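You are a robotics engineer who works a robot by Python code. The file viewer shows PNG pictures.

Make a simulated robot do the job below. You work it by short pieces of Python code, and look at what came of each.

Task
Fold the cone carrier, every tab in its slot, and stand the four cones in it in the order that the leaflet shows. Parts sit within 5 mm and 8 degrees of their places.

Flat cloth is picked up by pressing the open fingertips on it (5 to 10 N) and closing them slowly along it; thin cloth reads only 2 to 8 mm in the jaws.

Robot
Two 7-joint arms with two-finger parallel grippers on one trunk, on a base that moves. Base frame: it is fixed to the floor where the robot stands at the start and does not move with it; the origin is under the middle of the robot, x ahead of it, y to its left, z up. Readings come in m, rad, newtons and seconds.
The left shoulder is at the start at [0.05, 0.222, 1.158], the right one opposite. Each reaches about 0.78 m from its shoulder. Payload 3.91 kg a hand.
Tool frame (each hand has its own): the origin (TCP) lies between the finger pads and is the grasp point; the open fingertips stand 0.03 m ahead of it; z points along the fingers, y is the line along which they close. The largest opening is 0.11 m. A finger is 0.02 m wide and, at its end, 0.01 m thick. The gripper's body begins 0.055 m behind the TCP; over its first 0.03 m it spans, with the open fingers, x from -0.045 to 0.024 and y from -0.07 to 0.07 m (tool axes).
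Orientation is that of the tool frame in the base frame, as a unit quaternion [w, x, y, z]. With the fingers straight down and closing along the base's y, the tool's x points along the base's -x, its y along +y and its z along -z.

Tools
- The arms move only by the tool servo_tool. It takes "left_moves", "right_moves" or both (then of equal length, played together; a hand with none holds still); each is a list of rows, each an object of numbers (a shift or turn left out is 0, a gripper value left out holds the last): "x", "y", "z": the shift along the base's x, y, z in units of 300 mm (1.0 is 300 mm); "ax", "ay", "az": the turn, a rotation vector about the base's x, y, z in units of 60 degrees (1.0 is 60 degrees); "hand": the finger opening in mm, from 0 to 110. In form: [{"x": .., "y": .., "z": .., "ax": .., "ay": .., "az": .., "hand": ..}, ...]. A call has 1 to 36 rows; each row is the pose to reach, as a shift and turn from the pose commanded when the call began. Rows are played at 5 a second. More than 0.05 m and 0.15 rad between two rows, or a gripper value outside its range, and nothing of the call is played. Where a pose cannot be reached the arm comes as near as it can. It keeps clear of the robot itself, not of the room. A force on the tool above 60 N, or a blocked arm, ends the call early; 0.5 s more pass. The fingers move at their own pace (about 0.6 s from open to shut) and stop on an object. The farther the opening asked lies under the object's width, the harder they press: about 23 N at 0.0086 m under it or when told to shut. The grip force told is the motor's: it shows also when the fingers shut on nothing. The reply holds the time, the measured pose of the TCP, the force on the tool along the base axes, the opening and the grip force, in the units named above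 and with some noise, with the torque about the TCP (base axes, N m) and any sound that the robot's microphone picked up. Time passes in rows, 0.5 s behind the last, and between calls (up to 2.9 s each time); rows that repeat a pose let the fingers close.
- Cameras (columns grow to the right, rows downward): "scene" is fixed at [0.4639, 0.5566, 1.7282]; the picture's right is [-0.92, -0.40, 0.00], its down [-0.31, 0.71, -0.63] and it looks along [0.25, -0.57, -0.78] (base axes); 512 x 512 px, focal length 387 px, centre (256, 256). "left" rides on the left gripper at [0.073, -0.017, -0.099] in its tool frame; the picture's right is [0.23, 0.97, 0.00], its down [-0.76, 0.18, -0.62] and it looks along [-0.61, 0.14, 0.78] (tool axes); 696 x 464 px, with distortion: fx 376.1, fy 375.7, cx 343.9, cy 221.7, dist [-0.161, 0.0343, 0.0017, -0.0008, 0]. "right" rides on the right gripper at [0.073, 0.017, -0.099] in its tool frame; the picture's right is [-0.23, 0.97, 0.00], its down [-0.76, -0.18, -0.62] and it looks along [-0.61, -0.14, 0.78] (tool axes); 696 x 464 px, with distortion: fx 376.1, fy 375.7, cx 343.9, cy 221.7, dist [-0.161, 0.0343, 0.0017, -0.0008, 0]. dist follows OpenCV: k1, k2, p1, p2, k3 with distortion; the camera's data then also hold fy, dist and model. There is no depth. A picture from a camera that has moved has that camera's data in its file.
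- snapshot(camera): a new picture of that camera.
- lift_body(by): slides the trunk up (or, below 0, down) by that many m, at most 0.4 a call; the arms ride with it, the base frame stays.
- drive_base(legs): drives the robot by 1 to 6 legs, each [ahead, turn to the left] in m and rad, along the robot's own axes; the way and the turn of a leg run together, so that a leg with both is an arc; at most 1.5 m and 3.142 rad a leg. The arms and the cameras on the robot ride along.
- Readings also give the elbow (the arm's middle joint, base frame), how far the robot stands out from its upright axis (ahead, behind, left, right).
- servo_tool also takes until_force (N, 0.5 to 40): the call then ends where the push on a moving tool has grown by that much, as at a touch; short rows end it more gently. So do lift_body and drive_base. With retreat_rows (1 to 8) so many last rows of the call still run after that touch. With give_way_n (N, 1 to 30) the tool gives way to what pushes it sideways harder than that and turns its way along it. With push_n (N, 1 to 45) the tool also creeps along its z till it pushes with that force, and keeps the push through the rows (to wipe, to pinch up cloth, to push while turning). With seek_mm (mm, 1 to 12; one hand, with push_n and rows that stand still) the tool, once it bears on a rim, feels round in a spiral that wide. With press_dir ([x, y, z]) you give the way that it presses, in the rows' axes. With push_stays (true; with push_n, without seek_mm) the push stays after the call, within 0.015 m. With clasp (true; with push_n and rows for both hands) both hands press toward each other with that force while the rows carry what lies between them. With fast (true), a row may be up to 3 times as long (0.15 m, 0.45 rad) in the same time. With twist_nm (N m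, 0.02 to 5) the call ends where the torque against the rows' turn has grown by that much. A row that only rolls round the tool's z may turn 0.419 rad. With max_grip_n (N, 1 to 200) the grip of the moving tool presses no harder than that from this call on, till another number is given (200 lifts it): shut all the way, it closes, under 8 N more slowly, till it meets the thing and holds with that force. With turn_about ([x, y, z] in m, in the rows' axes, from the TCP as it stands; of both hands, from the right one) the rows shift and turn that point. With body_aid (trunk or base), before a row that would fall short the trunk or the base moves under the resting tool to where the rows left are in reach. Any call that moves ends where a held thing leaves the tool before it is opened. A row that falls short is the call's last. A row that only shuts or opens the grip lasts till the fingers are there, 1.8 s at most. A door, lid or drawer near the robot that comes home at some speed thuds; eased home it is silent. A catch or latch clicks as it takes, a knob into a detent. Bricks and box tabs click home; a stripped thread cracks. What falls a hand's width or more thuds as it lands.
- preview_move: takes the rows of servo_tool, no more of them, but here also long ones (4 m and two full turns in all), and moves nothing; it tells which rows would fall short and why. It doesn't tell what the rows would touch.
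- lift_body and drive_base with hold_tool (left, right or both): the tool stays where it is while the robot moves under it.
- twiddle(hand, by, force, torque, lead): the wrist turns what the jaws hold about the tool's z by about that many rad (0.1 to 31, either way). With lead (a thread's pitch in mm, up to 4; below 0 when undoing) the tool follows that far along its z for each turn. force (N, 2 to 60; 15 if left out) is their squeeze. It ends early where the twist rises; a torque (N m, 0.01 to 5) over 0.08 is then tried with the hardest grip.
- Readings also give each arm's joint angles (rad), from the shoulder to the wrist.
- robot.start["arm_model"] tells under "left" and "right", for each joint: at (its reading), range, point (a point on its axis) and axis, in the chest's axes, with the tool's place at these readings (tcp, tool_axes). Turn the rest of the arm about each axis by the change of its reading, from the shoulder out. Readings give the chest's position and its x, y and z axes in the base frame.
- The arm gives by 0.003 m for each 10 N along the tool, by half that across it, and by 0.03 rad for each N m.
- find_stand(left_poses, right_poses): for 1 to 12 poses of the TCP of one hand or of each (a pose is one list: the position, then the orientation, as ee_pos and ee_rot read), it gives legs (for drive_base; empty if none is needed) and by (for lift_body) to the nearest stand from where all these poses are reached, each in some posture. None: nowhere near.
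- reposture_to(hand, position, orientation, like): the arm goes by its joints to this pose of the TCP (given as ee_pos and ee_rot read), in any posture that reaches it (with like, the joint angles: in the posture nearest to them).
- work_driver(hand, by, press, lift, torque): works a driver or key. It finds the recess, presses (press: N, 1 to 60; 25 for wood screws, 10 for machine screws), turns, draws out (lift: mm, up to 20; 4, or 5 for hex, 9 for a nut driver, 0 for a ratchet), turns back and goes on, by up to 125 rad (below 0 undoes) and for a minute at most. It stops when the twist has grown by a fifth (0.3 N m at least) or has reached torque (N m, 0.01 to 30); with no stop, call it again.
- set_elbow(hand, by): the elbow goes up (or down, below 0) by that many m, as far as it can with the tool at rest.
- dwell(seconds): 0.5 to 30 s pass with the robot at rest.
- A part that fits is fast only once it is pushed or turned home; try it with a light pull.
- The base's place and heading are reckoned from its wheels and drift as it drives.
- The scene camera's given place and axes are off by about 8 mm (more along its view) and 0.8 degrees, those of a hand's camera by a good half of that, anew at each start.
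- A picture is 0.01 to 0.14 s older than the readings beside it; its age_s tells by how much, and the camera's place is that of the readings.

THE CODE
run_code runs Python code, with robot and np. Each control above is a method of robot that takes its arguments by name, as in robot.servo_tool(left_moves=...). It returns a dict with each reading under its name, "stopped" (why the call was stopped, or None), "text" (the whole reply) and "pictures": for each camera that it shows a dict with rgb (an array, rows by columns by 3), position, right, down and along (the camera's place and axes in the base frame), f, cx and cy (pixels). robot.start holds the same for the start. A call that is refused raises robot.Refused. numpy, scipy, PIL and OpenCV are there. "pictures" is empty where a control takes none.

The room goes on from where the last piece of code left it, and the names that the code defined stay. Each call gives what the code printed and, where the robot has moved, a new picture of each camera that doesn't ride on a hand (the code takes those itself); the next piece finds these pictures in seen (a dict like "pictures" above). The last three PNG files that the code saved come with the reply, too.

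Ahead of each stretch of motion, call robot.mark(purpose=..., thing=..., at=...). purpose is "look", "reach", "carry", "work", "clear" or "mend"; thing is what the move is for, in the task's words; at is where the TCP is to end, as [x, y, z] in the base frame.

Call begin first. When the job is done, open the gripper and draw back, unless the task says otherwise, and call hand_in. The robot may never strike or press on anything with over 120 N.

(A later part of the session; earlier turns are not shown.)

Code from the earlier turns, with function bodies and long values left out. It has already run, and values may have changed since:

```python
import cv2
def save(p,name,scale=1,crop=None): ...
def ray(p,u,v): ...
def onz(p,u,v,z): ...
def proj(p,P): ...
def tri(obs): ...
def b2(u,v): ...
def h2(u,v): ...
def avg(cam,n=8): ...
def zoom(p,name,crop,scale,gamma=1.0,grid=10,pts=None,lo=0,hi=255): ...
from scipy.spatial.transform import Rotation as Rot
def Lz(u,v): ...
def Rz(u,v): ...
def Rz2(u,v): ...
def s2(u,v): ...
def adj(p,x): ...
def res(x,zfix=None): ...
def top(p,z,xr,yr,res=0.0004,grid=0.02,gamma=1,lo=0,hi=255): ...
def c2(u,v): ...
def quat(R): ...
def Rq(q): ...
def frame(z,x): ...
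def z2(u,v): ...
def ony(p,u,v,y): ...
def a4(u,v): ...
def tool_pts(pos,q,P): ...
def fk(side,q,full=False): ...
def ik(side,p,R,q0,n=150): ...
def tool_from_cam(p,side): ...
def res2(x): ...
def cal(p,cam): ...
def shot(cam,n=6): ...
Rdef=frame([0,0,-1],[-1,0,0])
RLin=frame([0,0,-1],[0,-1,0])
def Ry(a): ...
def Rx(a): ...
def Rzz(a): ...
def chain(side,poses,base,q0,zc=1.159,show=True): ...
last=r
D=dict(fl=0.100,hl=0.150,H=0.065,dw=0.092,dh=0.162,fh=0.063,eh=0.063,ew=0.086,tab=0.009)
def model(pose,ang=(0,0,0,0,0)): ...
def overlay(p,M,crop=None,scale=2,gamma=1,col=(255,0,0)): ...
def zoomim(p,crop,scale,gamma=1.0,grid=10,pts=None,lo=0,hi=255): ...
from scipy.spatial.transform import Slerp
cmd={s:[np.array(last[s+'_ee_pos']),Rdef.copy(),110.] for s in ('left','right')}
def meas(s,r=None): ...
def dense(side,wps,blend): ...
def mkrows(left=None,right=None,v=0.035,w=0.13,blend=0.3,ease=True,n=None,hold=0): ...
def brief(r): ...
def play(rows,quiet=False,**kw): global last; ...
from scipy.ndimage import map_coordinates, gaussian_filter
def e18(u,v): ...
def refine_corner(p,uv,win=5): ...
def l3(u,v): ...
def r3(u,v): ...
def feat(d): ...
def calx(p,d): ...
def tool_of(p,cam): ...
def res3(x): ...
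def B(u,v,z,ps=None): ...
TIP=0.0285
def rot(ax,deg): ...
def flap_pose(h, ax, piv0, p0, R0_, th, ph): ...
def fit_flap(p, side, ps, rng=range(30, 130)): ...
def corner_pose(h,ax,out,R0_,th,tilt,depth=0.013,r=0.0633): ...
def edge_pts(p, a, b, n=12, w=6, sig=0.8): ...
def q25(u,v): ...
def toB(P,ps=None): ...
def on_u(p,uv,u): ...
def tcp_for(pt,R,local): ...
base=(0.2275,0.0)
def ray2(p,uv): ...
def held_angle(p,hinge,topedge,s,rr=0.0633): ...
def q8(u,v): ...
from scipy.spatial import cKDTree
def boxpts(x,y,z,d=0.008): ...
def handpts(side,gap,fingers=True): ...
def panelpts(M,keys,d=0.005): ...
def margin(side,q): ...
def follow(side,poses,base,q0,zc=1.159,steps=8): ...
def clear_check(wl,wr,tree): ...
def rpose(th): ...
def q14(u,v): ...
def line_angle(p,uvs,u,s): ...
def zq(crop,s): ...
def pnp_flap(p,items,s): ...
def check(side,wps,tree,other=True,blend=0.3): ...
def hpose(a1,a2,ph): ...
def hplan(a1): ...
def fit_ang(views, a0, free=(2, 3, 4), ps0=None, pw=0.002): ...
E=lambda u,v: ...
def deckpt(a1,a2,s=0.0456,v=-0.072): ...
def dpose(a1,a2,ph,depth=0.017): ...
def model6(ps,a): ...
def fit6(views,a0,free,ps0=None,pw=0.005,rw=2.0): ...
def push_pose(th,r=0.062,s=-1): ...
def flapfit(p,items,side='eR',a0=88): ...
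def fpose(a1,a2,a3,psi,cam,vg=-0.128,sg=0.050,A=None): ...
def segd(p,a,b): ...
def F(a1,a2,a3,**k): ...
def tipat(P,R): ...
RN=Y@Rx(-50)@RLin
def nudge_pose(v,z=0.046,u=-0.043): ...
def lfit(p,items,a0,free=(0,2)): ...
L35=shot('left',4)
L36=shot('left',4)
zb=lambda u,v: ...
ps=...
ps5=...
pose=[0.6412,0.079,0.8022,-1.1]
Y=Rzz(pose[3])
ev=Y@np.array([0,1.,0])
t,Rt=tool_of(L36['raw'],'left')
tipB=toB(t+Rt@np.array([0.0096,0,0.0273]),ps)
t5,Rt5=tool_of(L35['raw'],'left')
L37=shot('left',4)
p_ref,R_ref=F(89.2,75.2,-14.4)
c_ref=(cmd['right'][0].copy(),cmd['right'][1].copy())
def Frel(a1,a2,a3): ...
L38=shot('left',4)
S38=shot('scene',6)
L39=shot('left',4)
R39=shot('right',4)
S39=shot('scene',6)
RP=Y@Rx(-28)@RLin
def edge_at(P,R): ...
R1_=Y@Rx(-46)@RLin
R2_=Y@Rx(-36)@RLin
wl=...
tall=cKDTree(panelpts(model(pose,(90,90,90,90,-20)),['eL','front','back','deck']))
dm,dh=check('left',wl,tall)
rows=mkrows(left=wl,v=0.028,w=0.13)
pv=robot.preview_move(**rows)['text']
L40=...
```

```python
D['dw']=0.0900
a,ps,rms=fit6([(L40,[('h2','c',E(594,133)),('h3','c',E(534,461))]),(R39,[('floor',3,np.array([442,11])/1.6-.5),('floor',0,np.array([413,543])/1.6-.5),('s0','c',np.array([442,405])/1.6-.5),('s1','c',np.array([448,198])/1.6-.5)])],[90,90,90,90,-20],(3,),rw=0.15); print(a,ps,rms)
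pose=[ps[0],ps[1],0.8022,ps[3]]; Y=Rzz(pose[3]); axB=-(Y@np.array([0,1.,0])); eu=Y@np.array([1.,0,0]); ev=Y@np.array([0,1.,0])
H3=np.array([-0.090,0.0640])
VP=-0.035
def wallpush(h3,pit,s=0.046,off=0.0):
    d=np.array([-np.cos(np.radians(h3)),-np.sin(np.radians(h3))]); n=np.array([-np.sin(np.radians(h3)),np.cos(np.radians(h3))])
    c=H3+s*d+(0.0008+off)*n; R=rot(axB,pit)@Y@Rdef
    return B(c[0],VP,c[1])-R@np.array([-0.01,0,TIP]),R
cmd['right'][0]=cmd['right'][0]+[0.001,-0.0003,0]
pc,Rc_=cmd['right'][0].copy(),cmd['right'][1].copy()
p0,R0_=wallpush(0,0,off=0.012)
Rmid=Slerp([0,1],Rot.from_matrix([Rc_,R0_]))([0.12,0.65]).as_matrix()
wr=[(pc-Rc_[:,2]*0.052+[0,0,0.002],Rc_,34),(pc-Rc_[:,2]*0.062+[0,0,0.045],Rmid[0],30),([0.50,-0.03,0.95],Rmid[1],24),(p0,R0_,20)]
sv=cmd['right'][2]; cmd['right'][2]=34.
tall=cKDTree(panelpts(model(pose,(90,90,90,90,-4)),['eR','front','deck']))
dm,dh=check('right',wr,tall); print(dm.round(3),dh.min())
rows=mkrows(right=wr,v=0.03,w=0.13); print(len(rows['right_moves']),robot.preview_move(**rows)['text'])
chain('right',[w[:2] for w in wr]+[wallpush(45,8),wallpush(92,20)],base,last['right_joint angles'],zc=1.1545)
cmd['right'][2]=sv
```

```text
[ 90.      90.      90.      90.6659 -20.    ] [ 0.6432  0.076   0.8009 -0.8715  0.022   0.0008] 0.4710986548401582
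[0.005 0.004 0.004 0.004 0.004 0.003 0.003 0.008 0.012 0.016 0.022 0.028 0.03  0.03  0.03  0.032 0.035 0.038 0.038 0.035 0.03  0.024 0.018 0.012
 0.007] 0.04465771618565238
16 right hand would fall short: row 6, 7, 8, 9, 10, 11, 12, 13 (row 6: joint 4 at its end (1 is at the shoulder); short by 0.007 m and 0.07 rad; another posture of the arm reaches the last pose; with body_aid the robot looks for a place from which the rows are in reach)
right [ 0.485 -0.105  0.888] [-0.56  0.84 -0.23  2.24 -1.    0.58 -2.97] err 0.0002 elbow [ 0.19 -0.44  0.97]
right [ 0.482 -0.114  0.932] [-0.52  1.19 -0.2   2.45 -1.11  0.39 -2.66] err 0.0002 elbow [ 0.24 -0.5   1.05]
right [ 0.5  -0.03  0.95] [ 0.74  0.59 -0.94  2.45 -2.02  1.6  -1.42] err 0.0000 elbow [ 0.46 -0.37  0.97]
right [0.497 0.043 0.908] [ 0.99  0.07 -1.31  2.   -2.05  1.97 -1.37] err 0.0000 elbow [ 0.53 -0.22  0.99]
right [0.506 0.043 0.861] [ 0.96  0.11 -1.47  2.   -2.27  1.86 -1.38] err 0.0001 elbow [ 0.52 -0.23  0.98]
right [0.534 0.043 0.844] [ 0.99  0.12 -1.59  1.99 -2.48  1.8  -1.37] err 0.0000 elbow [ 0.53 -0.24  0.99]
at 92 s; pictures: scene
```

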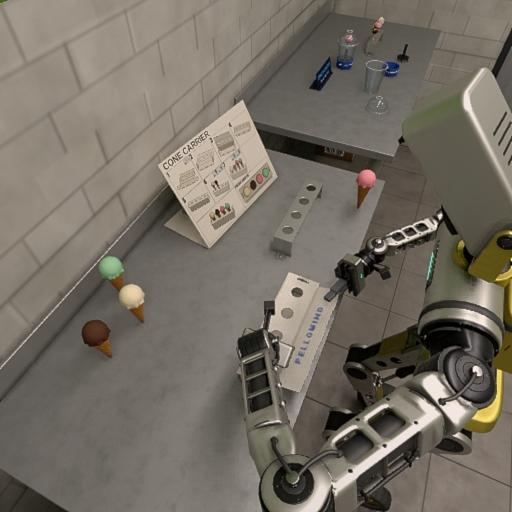

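```python
TL_=25
def wallpush(h3,pit,s=0.048,off=0.0):
    d=np.array([-np.cos(np.radians(h3)),-np.sin(np.radians(h3))]); n=np.array([-np.sin(np.radians(h3)),np.cos(np.radians(h3))])
    c=H3+s*d+(0.0008+off)*n; R=rot(axB,pit)@Y@Rx(TL_)@Rdef
    tp=np.array([[sx*0.01,sy*0.007,TIP] for sx in (-1,1) for sy in (-1,1)]); nw=Y@np.array([n[0],0,n[1]])
    k=np.argmin(tp@R.T@nw+1e-4*tp[:,0]); return B(c[0],VP,c[1])-R@tp[k],R
p0,R0_=wallpush(2,5,off=0.012)
Rmid=Slerp([0,1],Rot.from_matrix([Rc_,R0_]))([0.1,0.6]).as_matrix()
wr=[(pc-Rc_[:,2]*0.05+[0.006,0,0.002],Rc_,34),([0.505,-0.122,0.917],Rmid[0],24),([0.52,-0.05,0.925],Rmid[1],8),(p0,R0_,4)]
cmd['right'][2]=34.
dm,dh=check('right',wr,tall); print(dm.round(3),dh.min())
rows=mkrows(right=wr,v=0.03,w=0.13); print(len(rows['right_moves']),robot.preview_move(**rows)['text'])
arc=[wallpush(h,5+15*h/90) for h in np.linspace(2,93,8)]
print(robot.preview_move(**mkrows(right=wr+arc,v=0.04,w=0.2,blend=0,ease=False))['text'])
chain('right',[w[:2] for w in wr]+arc[3::4],base,last['right_joint angles'],zc=1.1545)
cmd['right'][2]=sv
for h in (45,70,93):
    p,R=wallpush(h,5+15*h/90); W=handpts('right',4)@R.T+p; print(h,W[W[:,0]>0.475,2].min(),cKDTree(panelpts(model(pose,(90,90,90,90,h)),['deck'])).query(W)[0].min(),cKDTree(handpts('left',30)@cmd['left'][1].T+cmd['left'][0]).query(W)[0].min())
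```

```text
[0.005 0.004 0.003 0.003 0.002 0.001 0.001 0.005 0.008 0.013 0.019 0.024 0.025 0.024 0.022 0.021 0.023 0.024 0.023 0.021 0.018 0.014 0.011 0.008
 0.004] 0.05384594940550315
13 every row is in reach
every row is in reach
right [ 0.492 -0.103  0.888] [-0.51  0.86 -0.27  2.23 -0.98  0.56 -2.97] err 0.0001 elbow [ 0.2  -0.44  0.97]
right [ 0.505 -0.122  0.917] [-0.46  1.06 -0.21  2.31 -1.    0.51 -2.81] err 0.0001 elbow [ 0.23 -0.48  1.01]
right [ 0.52  -0.05   0.925] [ 0.4   0.87 -0.79  2.43 -2.02  1.04 -1.77] err 0.0000 elbow [ 0.37 -0.44  0.97]
right [0.512 0.037 0.907] [ 0.76  0.33 -1.15  2.24 -2.26  1.63 -1.59] err 0.0000 elbow [ 0.48 -0.3   0.95]
right [0.5   0.037 0.861] [ 0.67  0.38 -1.3   2.26 -2.53  1.52 -1.6 ] err 0.0001 elbow [ 0.46 -0.32  0.94]
right [0.535 0.037 0.842] [ 0.67  0.41 -1.35  2.18 -2.69  1.4  -1.67] err 0.0000 elbow [ 0.46 -0.32  0.94]
45 0.8264327650418659 0.02323462796415725 0.0885428384706612
70 0.8136079863504122 0.009804968505662667 0.08329134364170222
93 0.8092404920793917 0.003855007319725827 0.0799158724801196
at 92 s; pictures: scene
```

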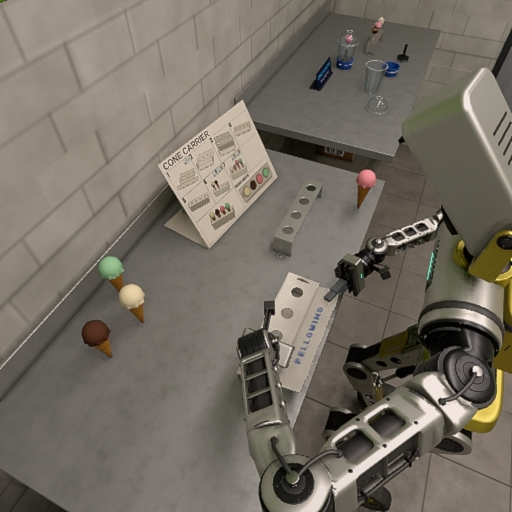

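```python
robot.mark(purpose='clear',thing='front wall of the cone carrier',at=list(map(float,pc-Rc_[:,2]*0.056)))
play({'right_moves':[{'hand':34}]},quiet=True); print(last['left_contact_force'],last['right_mean force'])
wr=[(pc-Rc_[:,2]*0.056+[0.006,0,0.002],Rc_,34),([0.505,-0.128,0.917],Rmid[0],24),([0.52,-0.05,0.927],Rmid[1],8),(p0,R0_,4)]
rows=mkrows(right=wr,v=0.03,w=0.13,blend=0.25); pv=robot.preview_move(**rows)['text']; print(pv)
if pv.startswith('every'):
    robot.mark(purpose='reach',thing='front wall of the cone carrier',at=list(map(float,p0)))
    play(rows); print(last['right_elbow'])
    R41=shot('right',4); L41=shot('left',3); M=model(pose,(90,90,90,90.6,-3))
    save(overlay(R41,M,None,1.8),'a.png'); save(overlay(L41,M,None,1.8),'b.png')
```

```text
left meas-cmd mm [ 0.1 -0.1  0. ] deg [0.2 0.  0.1]
right meas-cmd mm [-0.5 -0.3 -1.3] deg [ 0.3  0.3 -0.2]
[-2.6, 2.2, 11.9] [0.53, 0.02, 1.32]
every row is in reach
stopped: None
t: 96.3
left_ee_pos: [0.5932, 0.1578, 0.8969]
left_ee_rot: [-0.176, -0.678, 0.691, -0.178]
left_contact_force: [-1.4, 2.1, 11.4]
left_still pressing with: 12
left_moment: [0.01, 0.02, -0.01]
left_finger_gap: 0.0303
left_gripper_force: 0.1
left_joint angles: [1.778, 1.028, -2.155, 2.084, -1.314, 0.754, -0.763]
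right_ee_pos: [0.5113, 0.0367, 0.9053]
right_ee_rot: [0.044, -0.001, 0.975, 0.216]
right_contact_force: [0.1, 0.6, -0.1]
right_moment: [0.0, 0.01, 0.01]
right_finger_gap: 0.0036
right_gripper_force: 0.0
right_joint angles: [0.695, 0.309, -1.107, 2.236, -2.304, 1.67, -1.63]
right joints allow a turn about the tool's z of: [5.061, -3.142]
chest position: [0.2264, 0.0005, 1.1564]
left meas-cmd mm [ 0.4 -0.4  0. ] deg [ 0.1 -0.   0.2]
right meas-cmd mm [-0.4 -0.6 -1.6] deg [ 0.   0.  -0.1]
[0.4694, -0.2953, 0.9401]
at 96 s; pictures: scene, a.png, b.png
```

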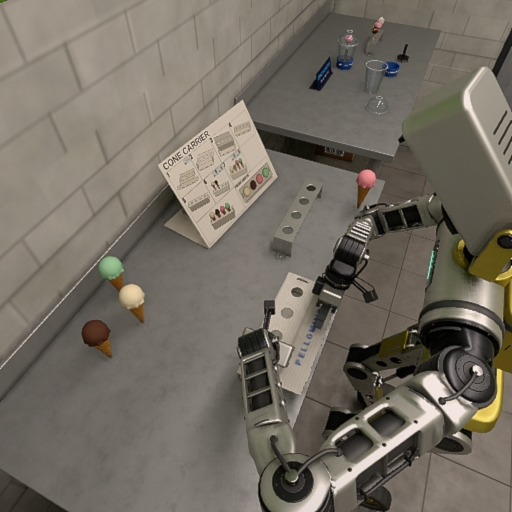

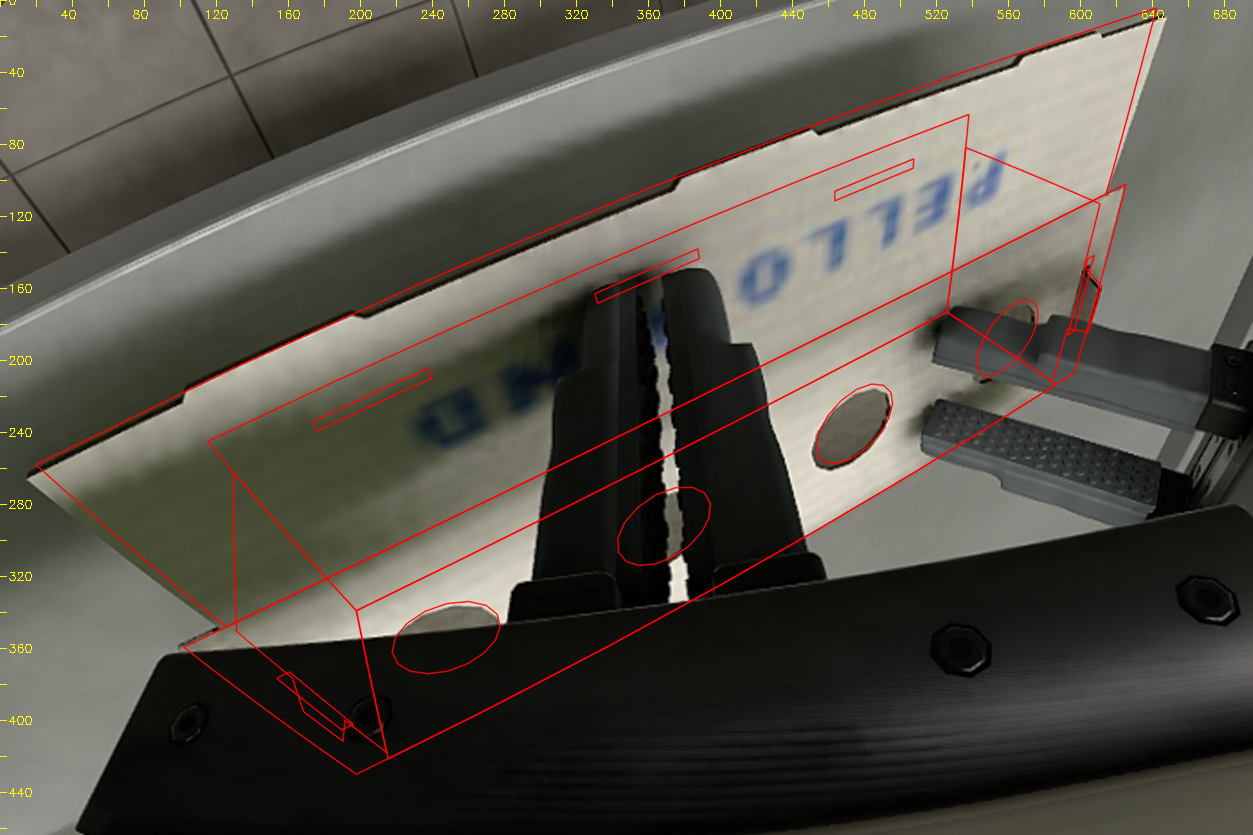

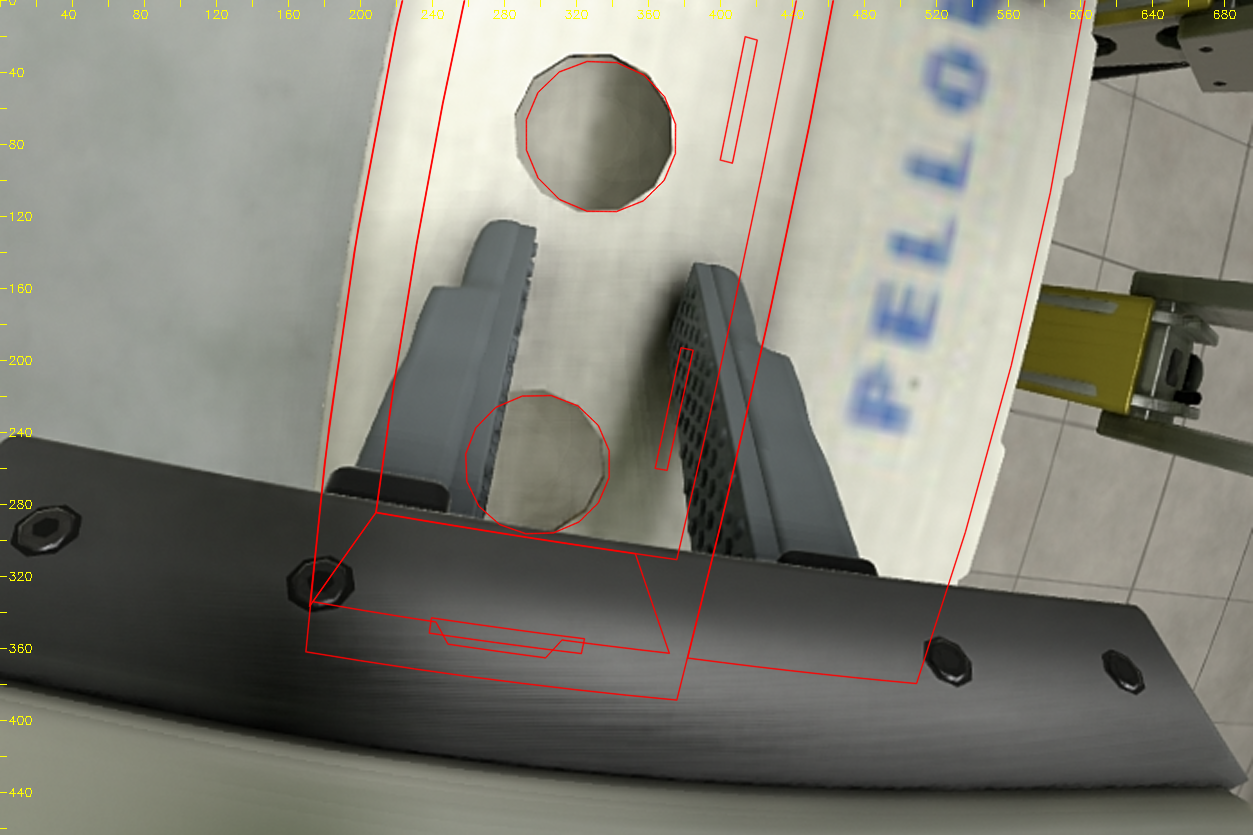

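```python
def wallpush(h3,pit=None,s=0.045,off=0.0):
    pit=5+20*h3/90 if pit is None else pit
    d=np.array([-np.cos(np.radians(h3)),-np.sin(np.radians(h3))]); n=np.array([-np.sin(np.radians(h3)),np.cos(np.radians(h3))])
    c=H3+s*d+(0.0008+off)*n; R=rot(axB,pit)@Y@Rx(TL_)@Rdef
    return B(c[0],VP,c[1])-R@np.array([-0.01,-0.007,TIP]),R
print(wallpush(0)[1]@np.array([0,-0.007,0]))
cmd['right'][0]=cmd['right'][0]+[-0.0003,-0.0005,-0.001]
wr=[wallpush(0,off=0.003)]+[wallpush(h) for h in np.linspace(10,68,7)]
rows=mkrows(right=wr,v=0.012,blend=0.3,hold=2); pv=robot.preview_move(**rows)['text']; print(pv)
robot.mark(purpose='work',thing='front wall of the cone carrier (fold down, tabs into the floor slots)',at=list(map(float,wallpush(93)[0])))
play(rows)
R42=shot('right',4); L42=shot('left',3); M=model(pose,(90,90,90,90.6,68))
save(zoomim(R42,(0,0,696,360),1.9,gamma=0.7),'a.png'); save(overlay(L42,M,None,1.8),'b.png')
```

```text
[ 0.0002 -0.0063 -0.0029]
every row is in reach
stopped: None
t: 98.6
left_ee_pos: [0.5923, 0.1582, 0.8977]
left_ee_rot: [-0.175, -0.678, 0.691, -0.179]
left_contact_force: [-0.6, 1.1, 10.2]
left_mean force: [-0.82, 0.76, 11.14]
left_still pressing with: 12
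left_moment: [-0.04, -0.01, 0.06]
left_finger_gap: 0.0303
left_gripper_force: 0.0
left_joint angles: [1.78, 1.028, -2.155, 2.084, -1.312, 0.754, -0.761]
right_ee_pos: [0.5148, 0.0375, 0.8492]
right_ee_rot: [0.171, -0.029, 0.962, 0.212]
right_contact_force: [-1.2, -1.5, 1.7]
right_mean force: [-1.61, -0.68, 2.15]
right_moment: [-0.06, -0.01, -0.04]
right_finger_gap: 0.0036
right_gripper_force: 0.2
right_joint angles: [0.607, 0.387, -1.319, 2.239, -2.73, 1.475, -1.672]
right joints allow a turn about the tool's z of: [4.887, -2.967]
chest position: [0.2279, -0.0003, 1.1551]
left meas-cmd mm [-0.5  0.   0.8] deg [ 0.1 -0.2  0.2]
right meas-cmd mm [-0.9  0.2  0.8] deg [ 0.   0.2 -0.1]
at 99 s; pictures: scene, a.png, b.png
```

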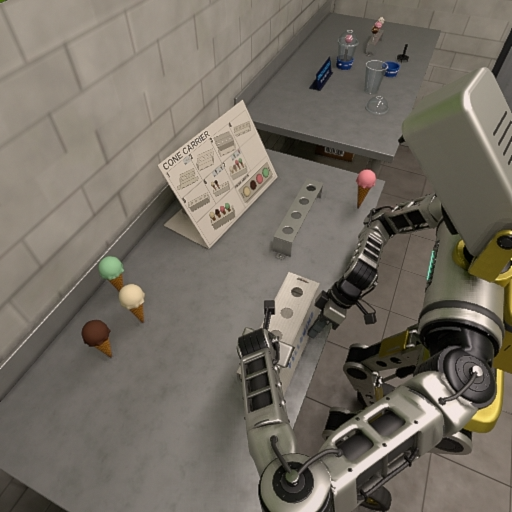

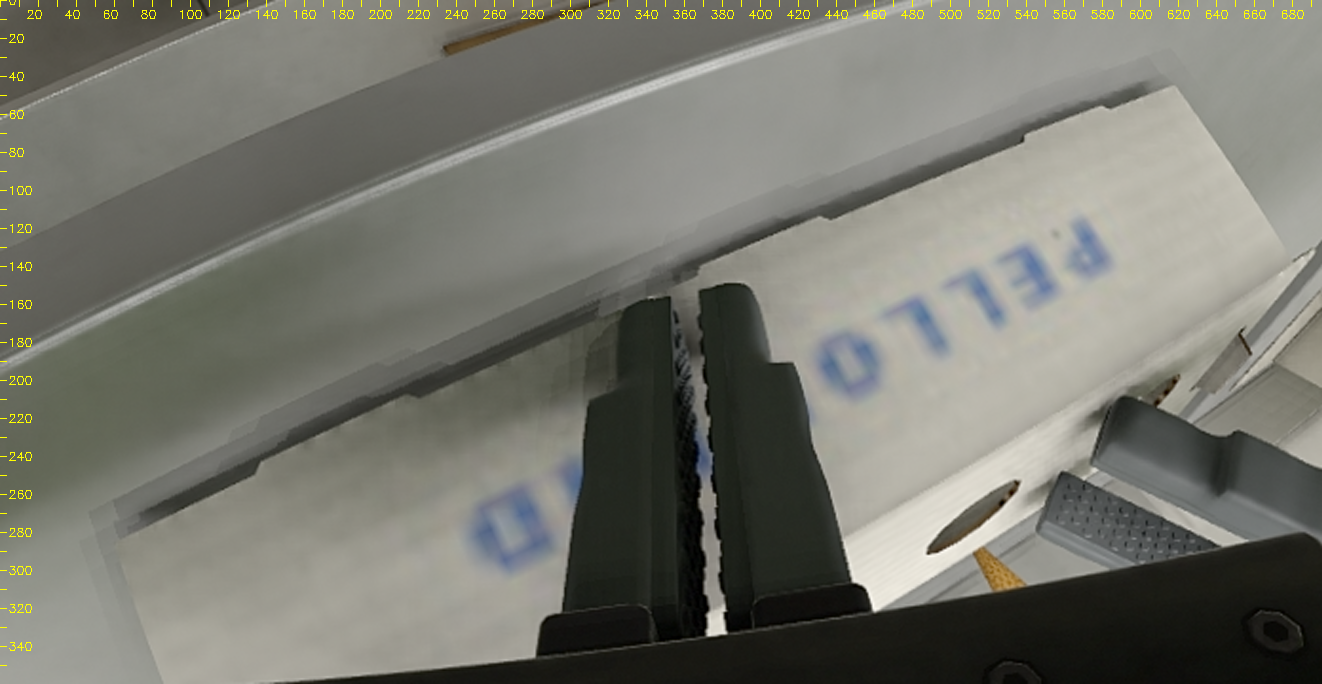

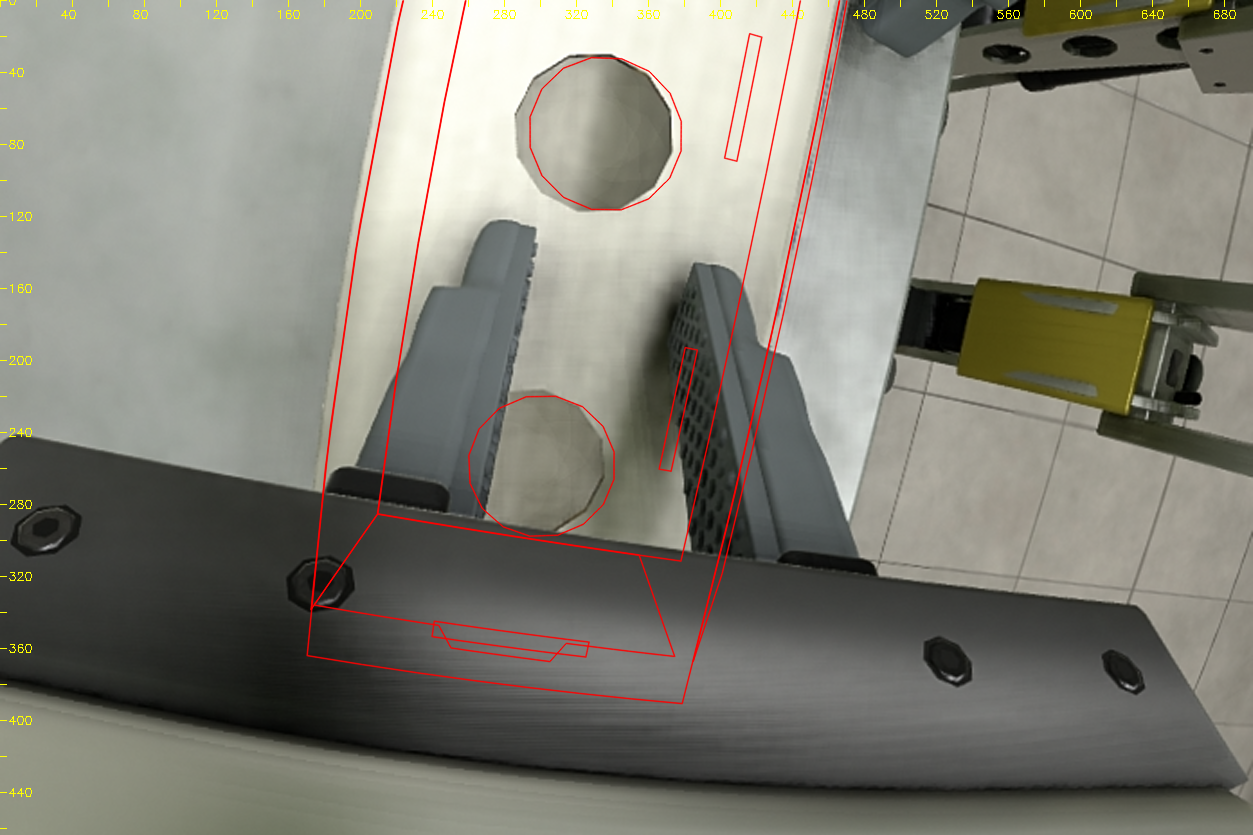

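```python
wr=[wallpush(h) for h in (75,81,87,92)]
rows=mkrows(right=wr,n=5,ease=False,blend=0.2,hold=1); print(robot.preview_move(**rows)['text'])
play(rows,until_force=4)
R43=shot('right',4)
save(zoomim(R43,(0,0,696,360),1.9,gamma=0.7),'a.png'); save(zoomim(R43,(380,20,680,170),4.4,gamma=0.8),'b.png')
```

```text
every row is in reach
stopped: stopped in row 6 (right hand): the force on the tool changed by as much as was asked; the commanded pose now lies on the row's line, as far along as the tool got
t: 100.3
left_ee_pos: [0.594, 0.1591, 0.8976]
left_ee_rot: [-0.174, -0.679, 0.69, -0.181]
left_contact_force: [3.9, 2.5, 12.5]
left_still pressing with: 12
left_moment: [-0.02, -0.01, 0.07]
left_finger_gap: 0.0302
left_gripper_force: 0.1
left_joint angles: [1.78, 1.03, -2.155, 2.084, -1.319, 0.75, -0.757]
right_ee_pos: [0.5275, 0.0371, 0.8445]
right_ee_rot: [0.203, -0.037, 0.956, 0.21]
right_contact_force: [-1.8, -0.5, 1.4]
right_moment: [-0.03, -0.02, -0.01]
right_finger_gap: 0.0035
right_gripper_force: 0.1
right_joint angles: [0.613, 0.4, -1.344, 2.224, -2.8, 1.436, -1.682]
right joints allow a turn about the tool's z of: [4.887, -2.967]
chest position: [0.2283, -0.0002, 1.1551]
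stopped in row 6 (right hand): the force on the tool changed by as much as was asked; the commanded pose now lies on the row's line, as far along as the tool got
left meas-cmd mm [1.2 0.9 0.7] deg [-0.  -0.4  0.4]
right meas-cmd mm [0. 0. 0.] deg [0. 0. 0.]
at 100 s; pictures: scene, a.png, b.png
```

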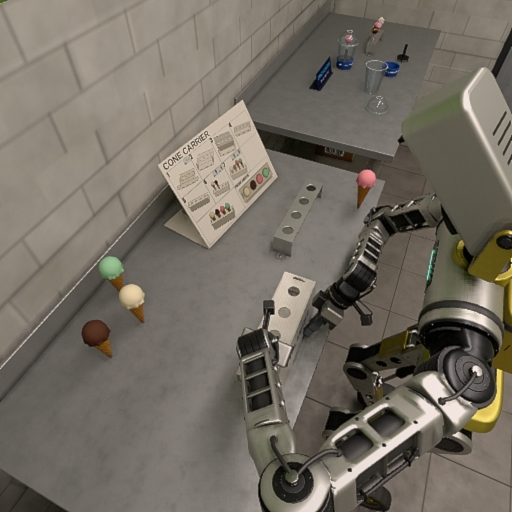

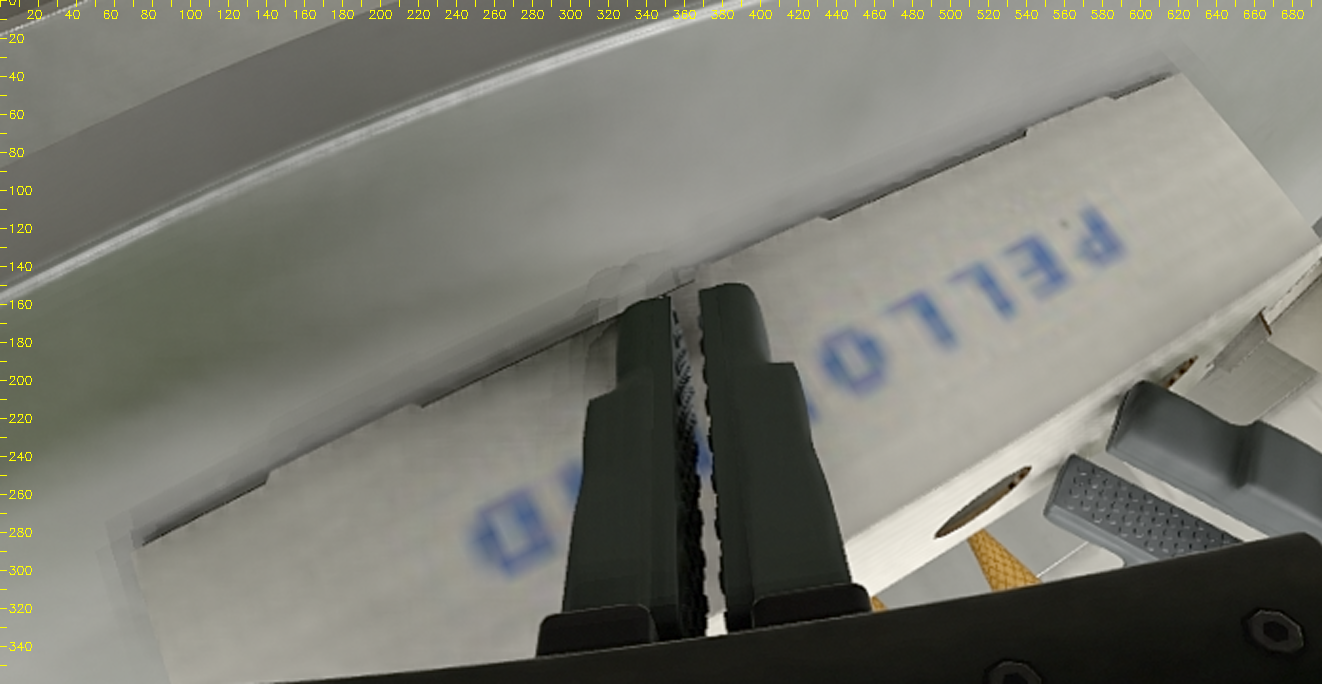

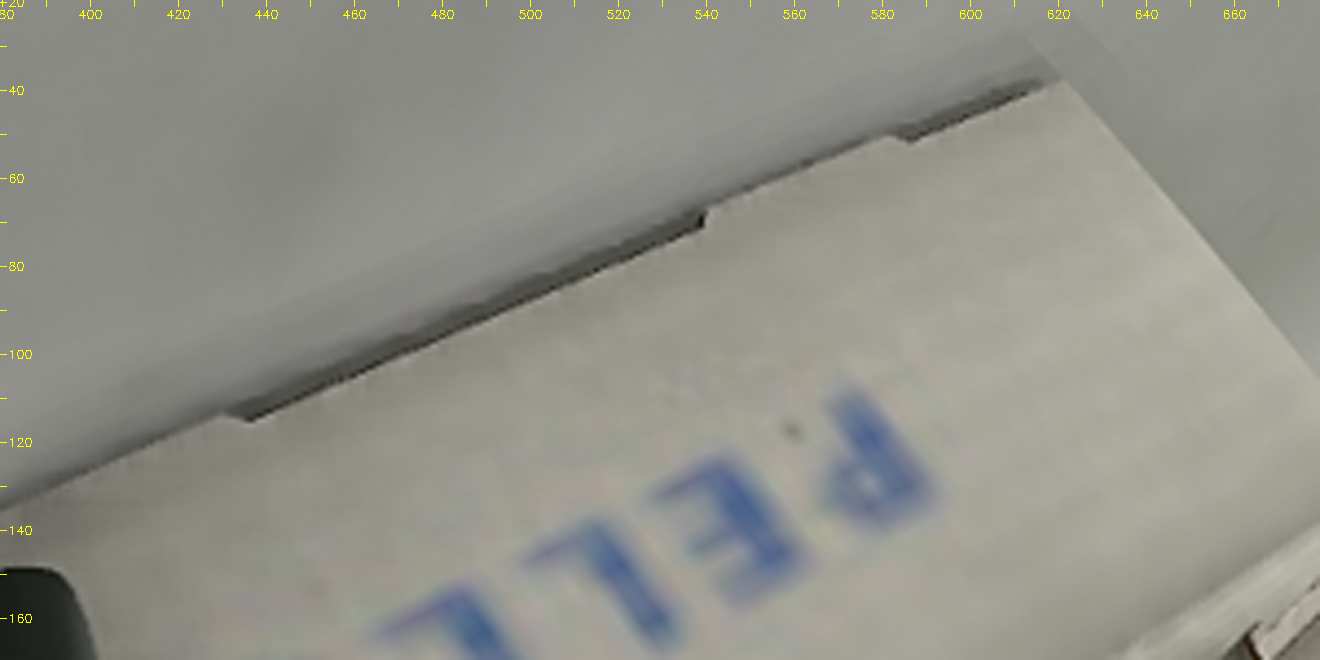

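```python
L43=shot('left',4); S43=shot('scene',8)
z=zq((0,0),1.9)
D['fh']=0.0635
def holefit(p,seed,thr=None):
    g=np.asarray(p['rgb'],float).mean(2); g=gaussian_filter(g,0.6); ring=[]
    for t in np.linspace(0,2*np.pi,32,endpoint=False):
        s=np.arange(15,60,0.2); pr=map_coordinates(g,[seed[1]+s*np.sin(t),seed[0]+s*np.cos(t)],order=1); k=np.argmax(np.gradient(pr)); ring.append(seed+s[k]*np.array([np.cos(t),np.sin(t)]))
    return np.array(cv2.fitEllipse(np.float32(ring))[0])
hc=holefit(L43,E(594,133)); print(hc)
a,ps,rms=fit6([(L43,[('h2','c',hc)]),(R43,[('front',2,z(1182,73)),('front',1,z(131,549)),('h2','c',z(982,503))])],[90,90,90,90.6,81],(3,4),rw=0.1,pw=0.01); print(a,ps,rms)
save(overlay(R43,model6(ps,a),None,1.8,gamma=0.7),'a.png'); save(overlay(L43,model6(ps,a),None,1.8),'b.png'); save(overlay(S43,model6(ps,a),(225,255,345,400),7),'c.png')
```

```text
[325.3965  74.1752]
[90.     90.     90.     91.6035 73.1856] [0.6502 0.0791 0.8029 0.7318 0.0039 0.0008] 0.30438510474627395
at 100 s; pictures: a.png, b.png, c.png
```

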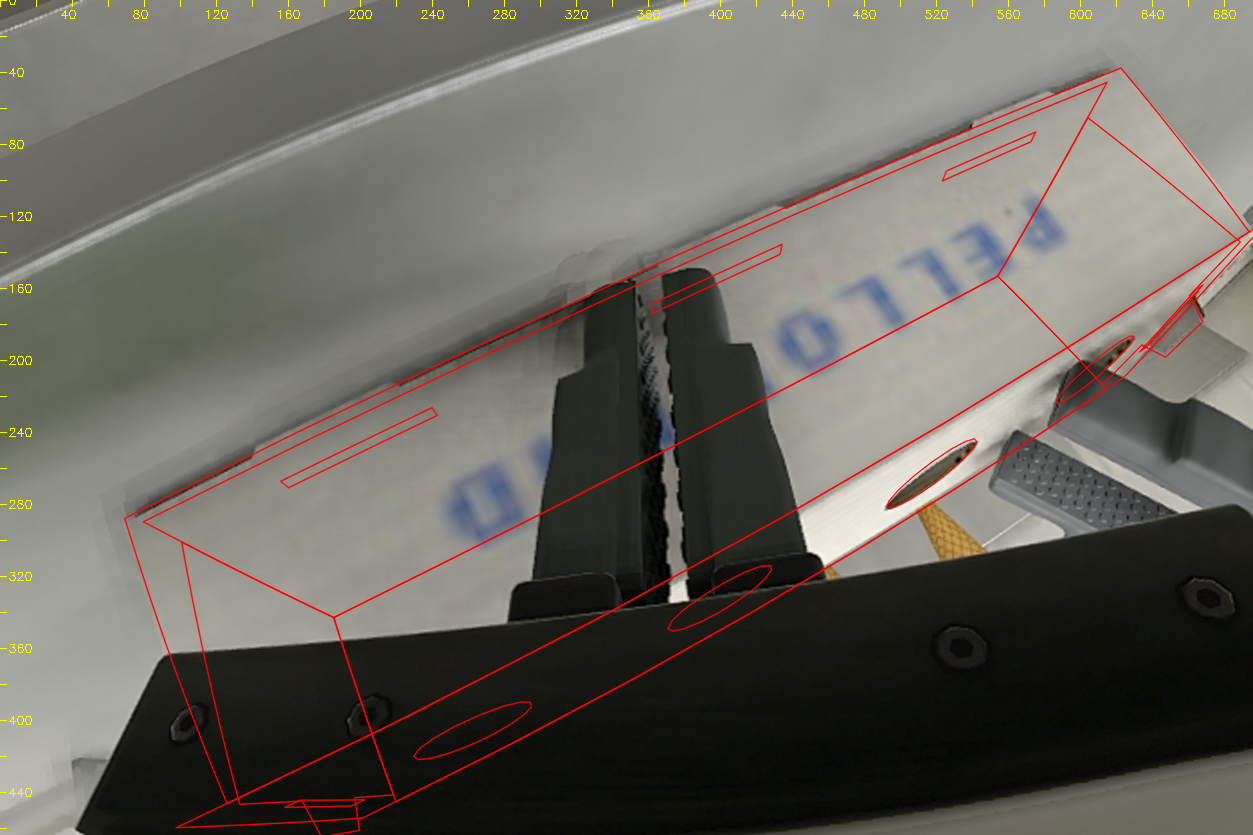

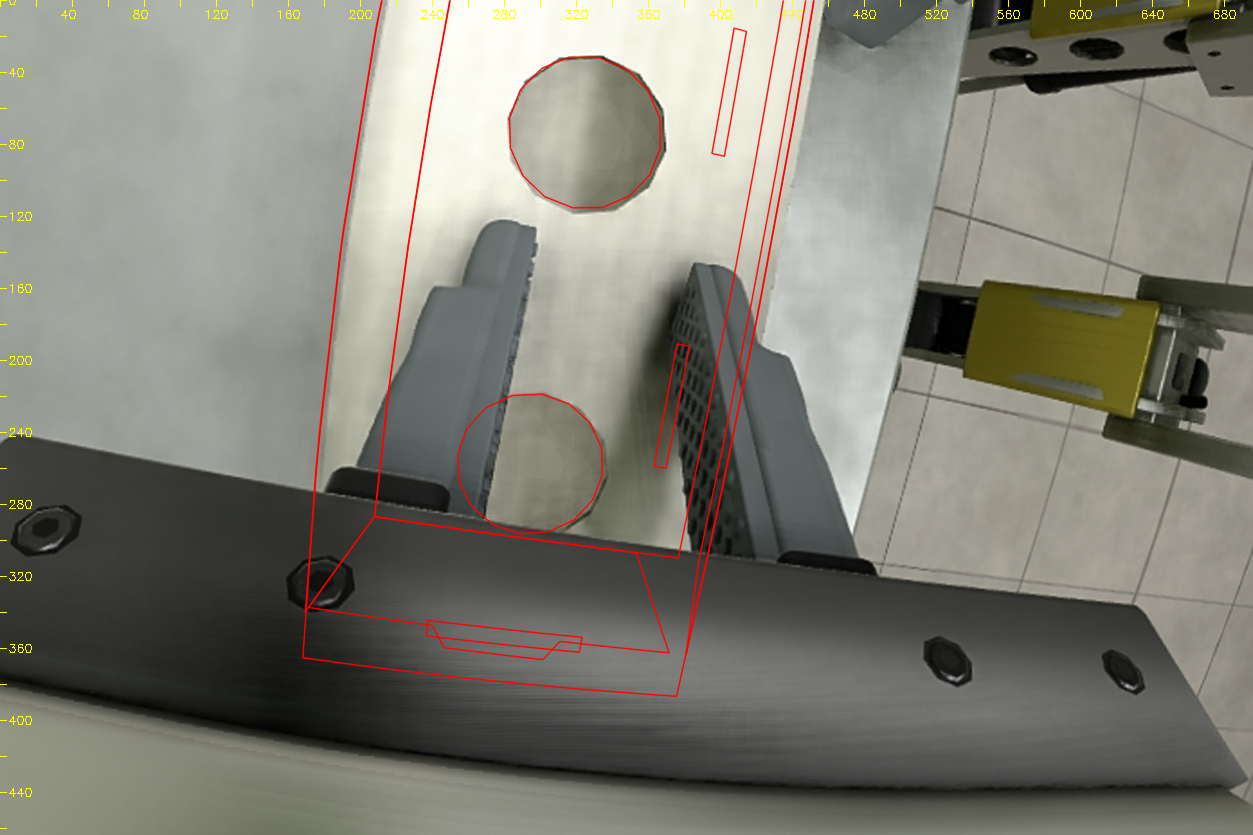

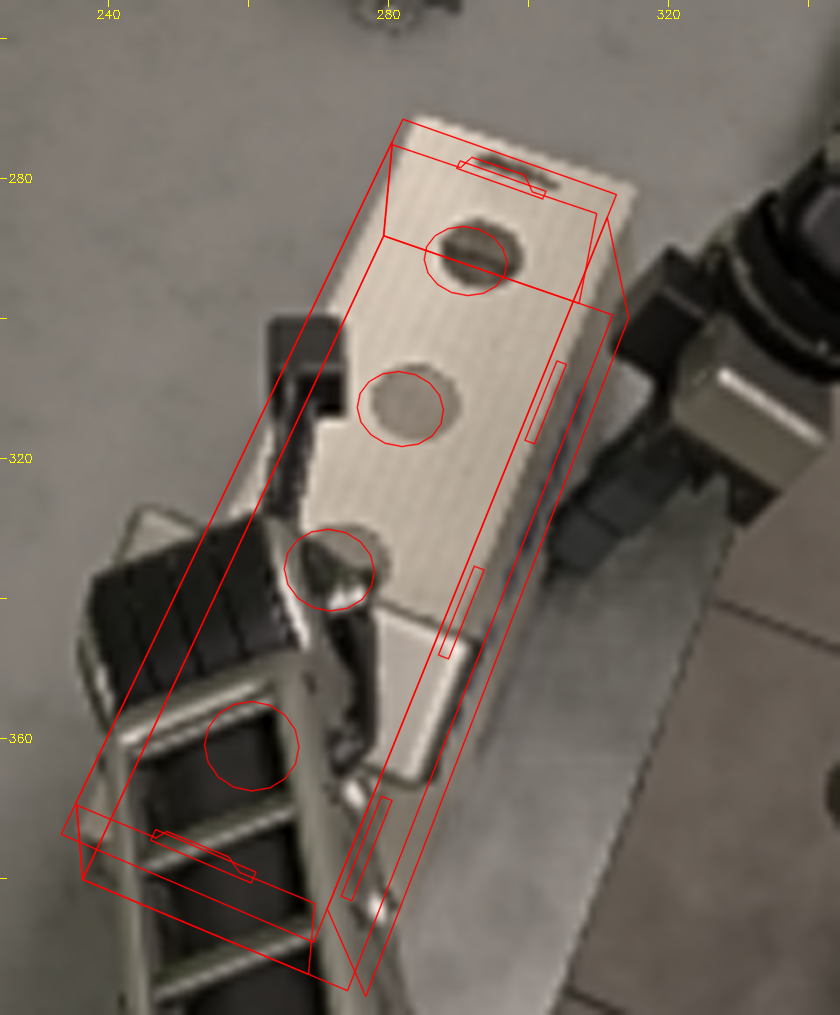

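```python
pose=[ps[0],ps[1],0.8022,ps[3]]; Y=Rzz(pose[3]); axB=-(Y@np.array([0,1.,0])); eu=Y@np.array([1.,0,0]); ev=Y@np.array([0,1.,0])
pm,Rm=meas('right'); print('contact',toB(pm+Rm@np.array([-0.01,-0.007,TIP])),'left tcp',toB(meas('left')[0]))
Rn=rot(axB,21)@Y@Rx(28)@Rdef; loc=np.array([-0.01,-0.007,TIP])
cpt=cmd['right'][0]+cmd['right'][1]@loc
tgt=cpt+ev*0.062-eu*0.001
rows=mkrows(right=[(tgt-Rn@loc,Rn)],v=0.016)
pv=robot.preview_move(**mkrows(right=[(tgt-Rn@loc,Rn),(tgt+eu*0.016+[0,0,0.004]-Rn@loc,Rn)],v=0.03,blend=0))['text']; print(pv)
for dx in (0,0.016):
    W=handpts('right',4)@Rn.T+tgt+eu*dx-Rn@loc
    print(cKDTree(handpts('left',76)@meas('left')[1].T+meas('left')[0]).query(W)[0].min(),cKDTree(panelpts(model(pose,(90,90,90,88,90)),['deck'])).query(W)[0].min())
```

```text
contact [-0.1023 -0.0354  0.02  ] left tcp [-0.0551  0.0807  0.0954]
every row is in reach
0.03233828387728036 0.004357588066613172
0.029395605385540584 0.0010651859366186925
at 100 s; pictures: scene
```

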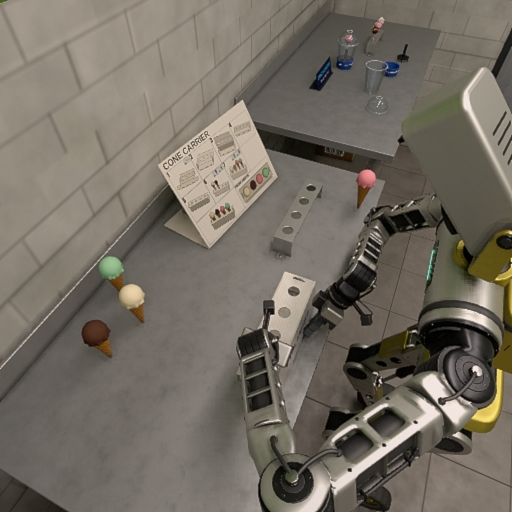

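```python
robot.mark(purpose='mend',thing='front wall of the cone carrier (lift its tabs over the lip)',at=list(map(float,tgt+eu*0.014-Rn@loc)))
play(rows,quiet=True); print(last['right_contact_force'],last['left_contact_force'])
play({'left_moves':[{'hand':45},{'hand':60},{'hand':75},{'hand':75}]},push_n=8,push_stays=True,press_dir=[0,0,-1],max_grip_n=200)
cmd['left'][2]=75.
L44=shot('left',3); R44=shot('right',3); M=model(pose,(90,90,90,91,74))
save(overlay(L44,M,None,1.8),'a.png'); save(overlay(R44,M,None,1.8,gamma=0.7),'b.png')
```

```text
left meas-cmd mm [1.2 0.9 0.7] deg [ 0.2 -0.5  0.3]
right meas-cmd mm [-1.4  0.3  1.3] deg [ 0.  -0.2  0. ]
[-1.4, -1.3, -0.2] [3.1, 2.3, 13.1]
stopped: None
t: 103.3
left_ee_pos: [0.5953, 0.1577, 0.8972]
left_ee_rot: [-0.176, -0.679, 0.69, -0.179]
left_contact_force: [2.2, 0.9, 8.7]
left_mean force: [3.52, 1.12, 8.18]
left_still pressing with: 8
left_moment: [-0.05, 0.02, 0.0]
left_finger_gap: 0.0733
left_gripper_force: 0.0
left_joint angles: [1.778, 1.028, -2.152, 2.08, -1.309, 0.754, -0.764]
right_ee_pos: [0.5266, 0.0983, 0.8459]
right_ee_rot: [0.178, -0.051, 0.953, 0.24]
right_contact_force: [-1.3, -1.5, 0.5]
right_mean force: [-1.38, -0.85, 0.19]
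right_moment: [-0.02, 0.02, -0.01]
right_finger_gap: 0.0035
right_gripper_force: 0.0
right_joint angles: [0.644, 0.225, -1.36, 2.066, -2.752, 1.396, -1.689]
left joints allow a turn about the tool's z of: [2.269, -3.84]
chest position: [0.2279, -0.0003, 1.1551]
left meas-cmd mm [0. 0. 0.] deg [0. 0. 0.]
right meas-cmd mm [-0.5  1.3  0.7] deg [ 0.1 -0.3  0. ]
at 103 s; pictures: scene, a.png, b.png
```

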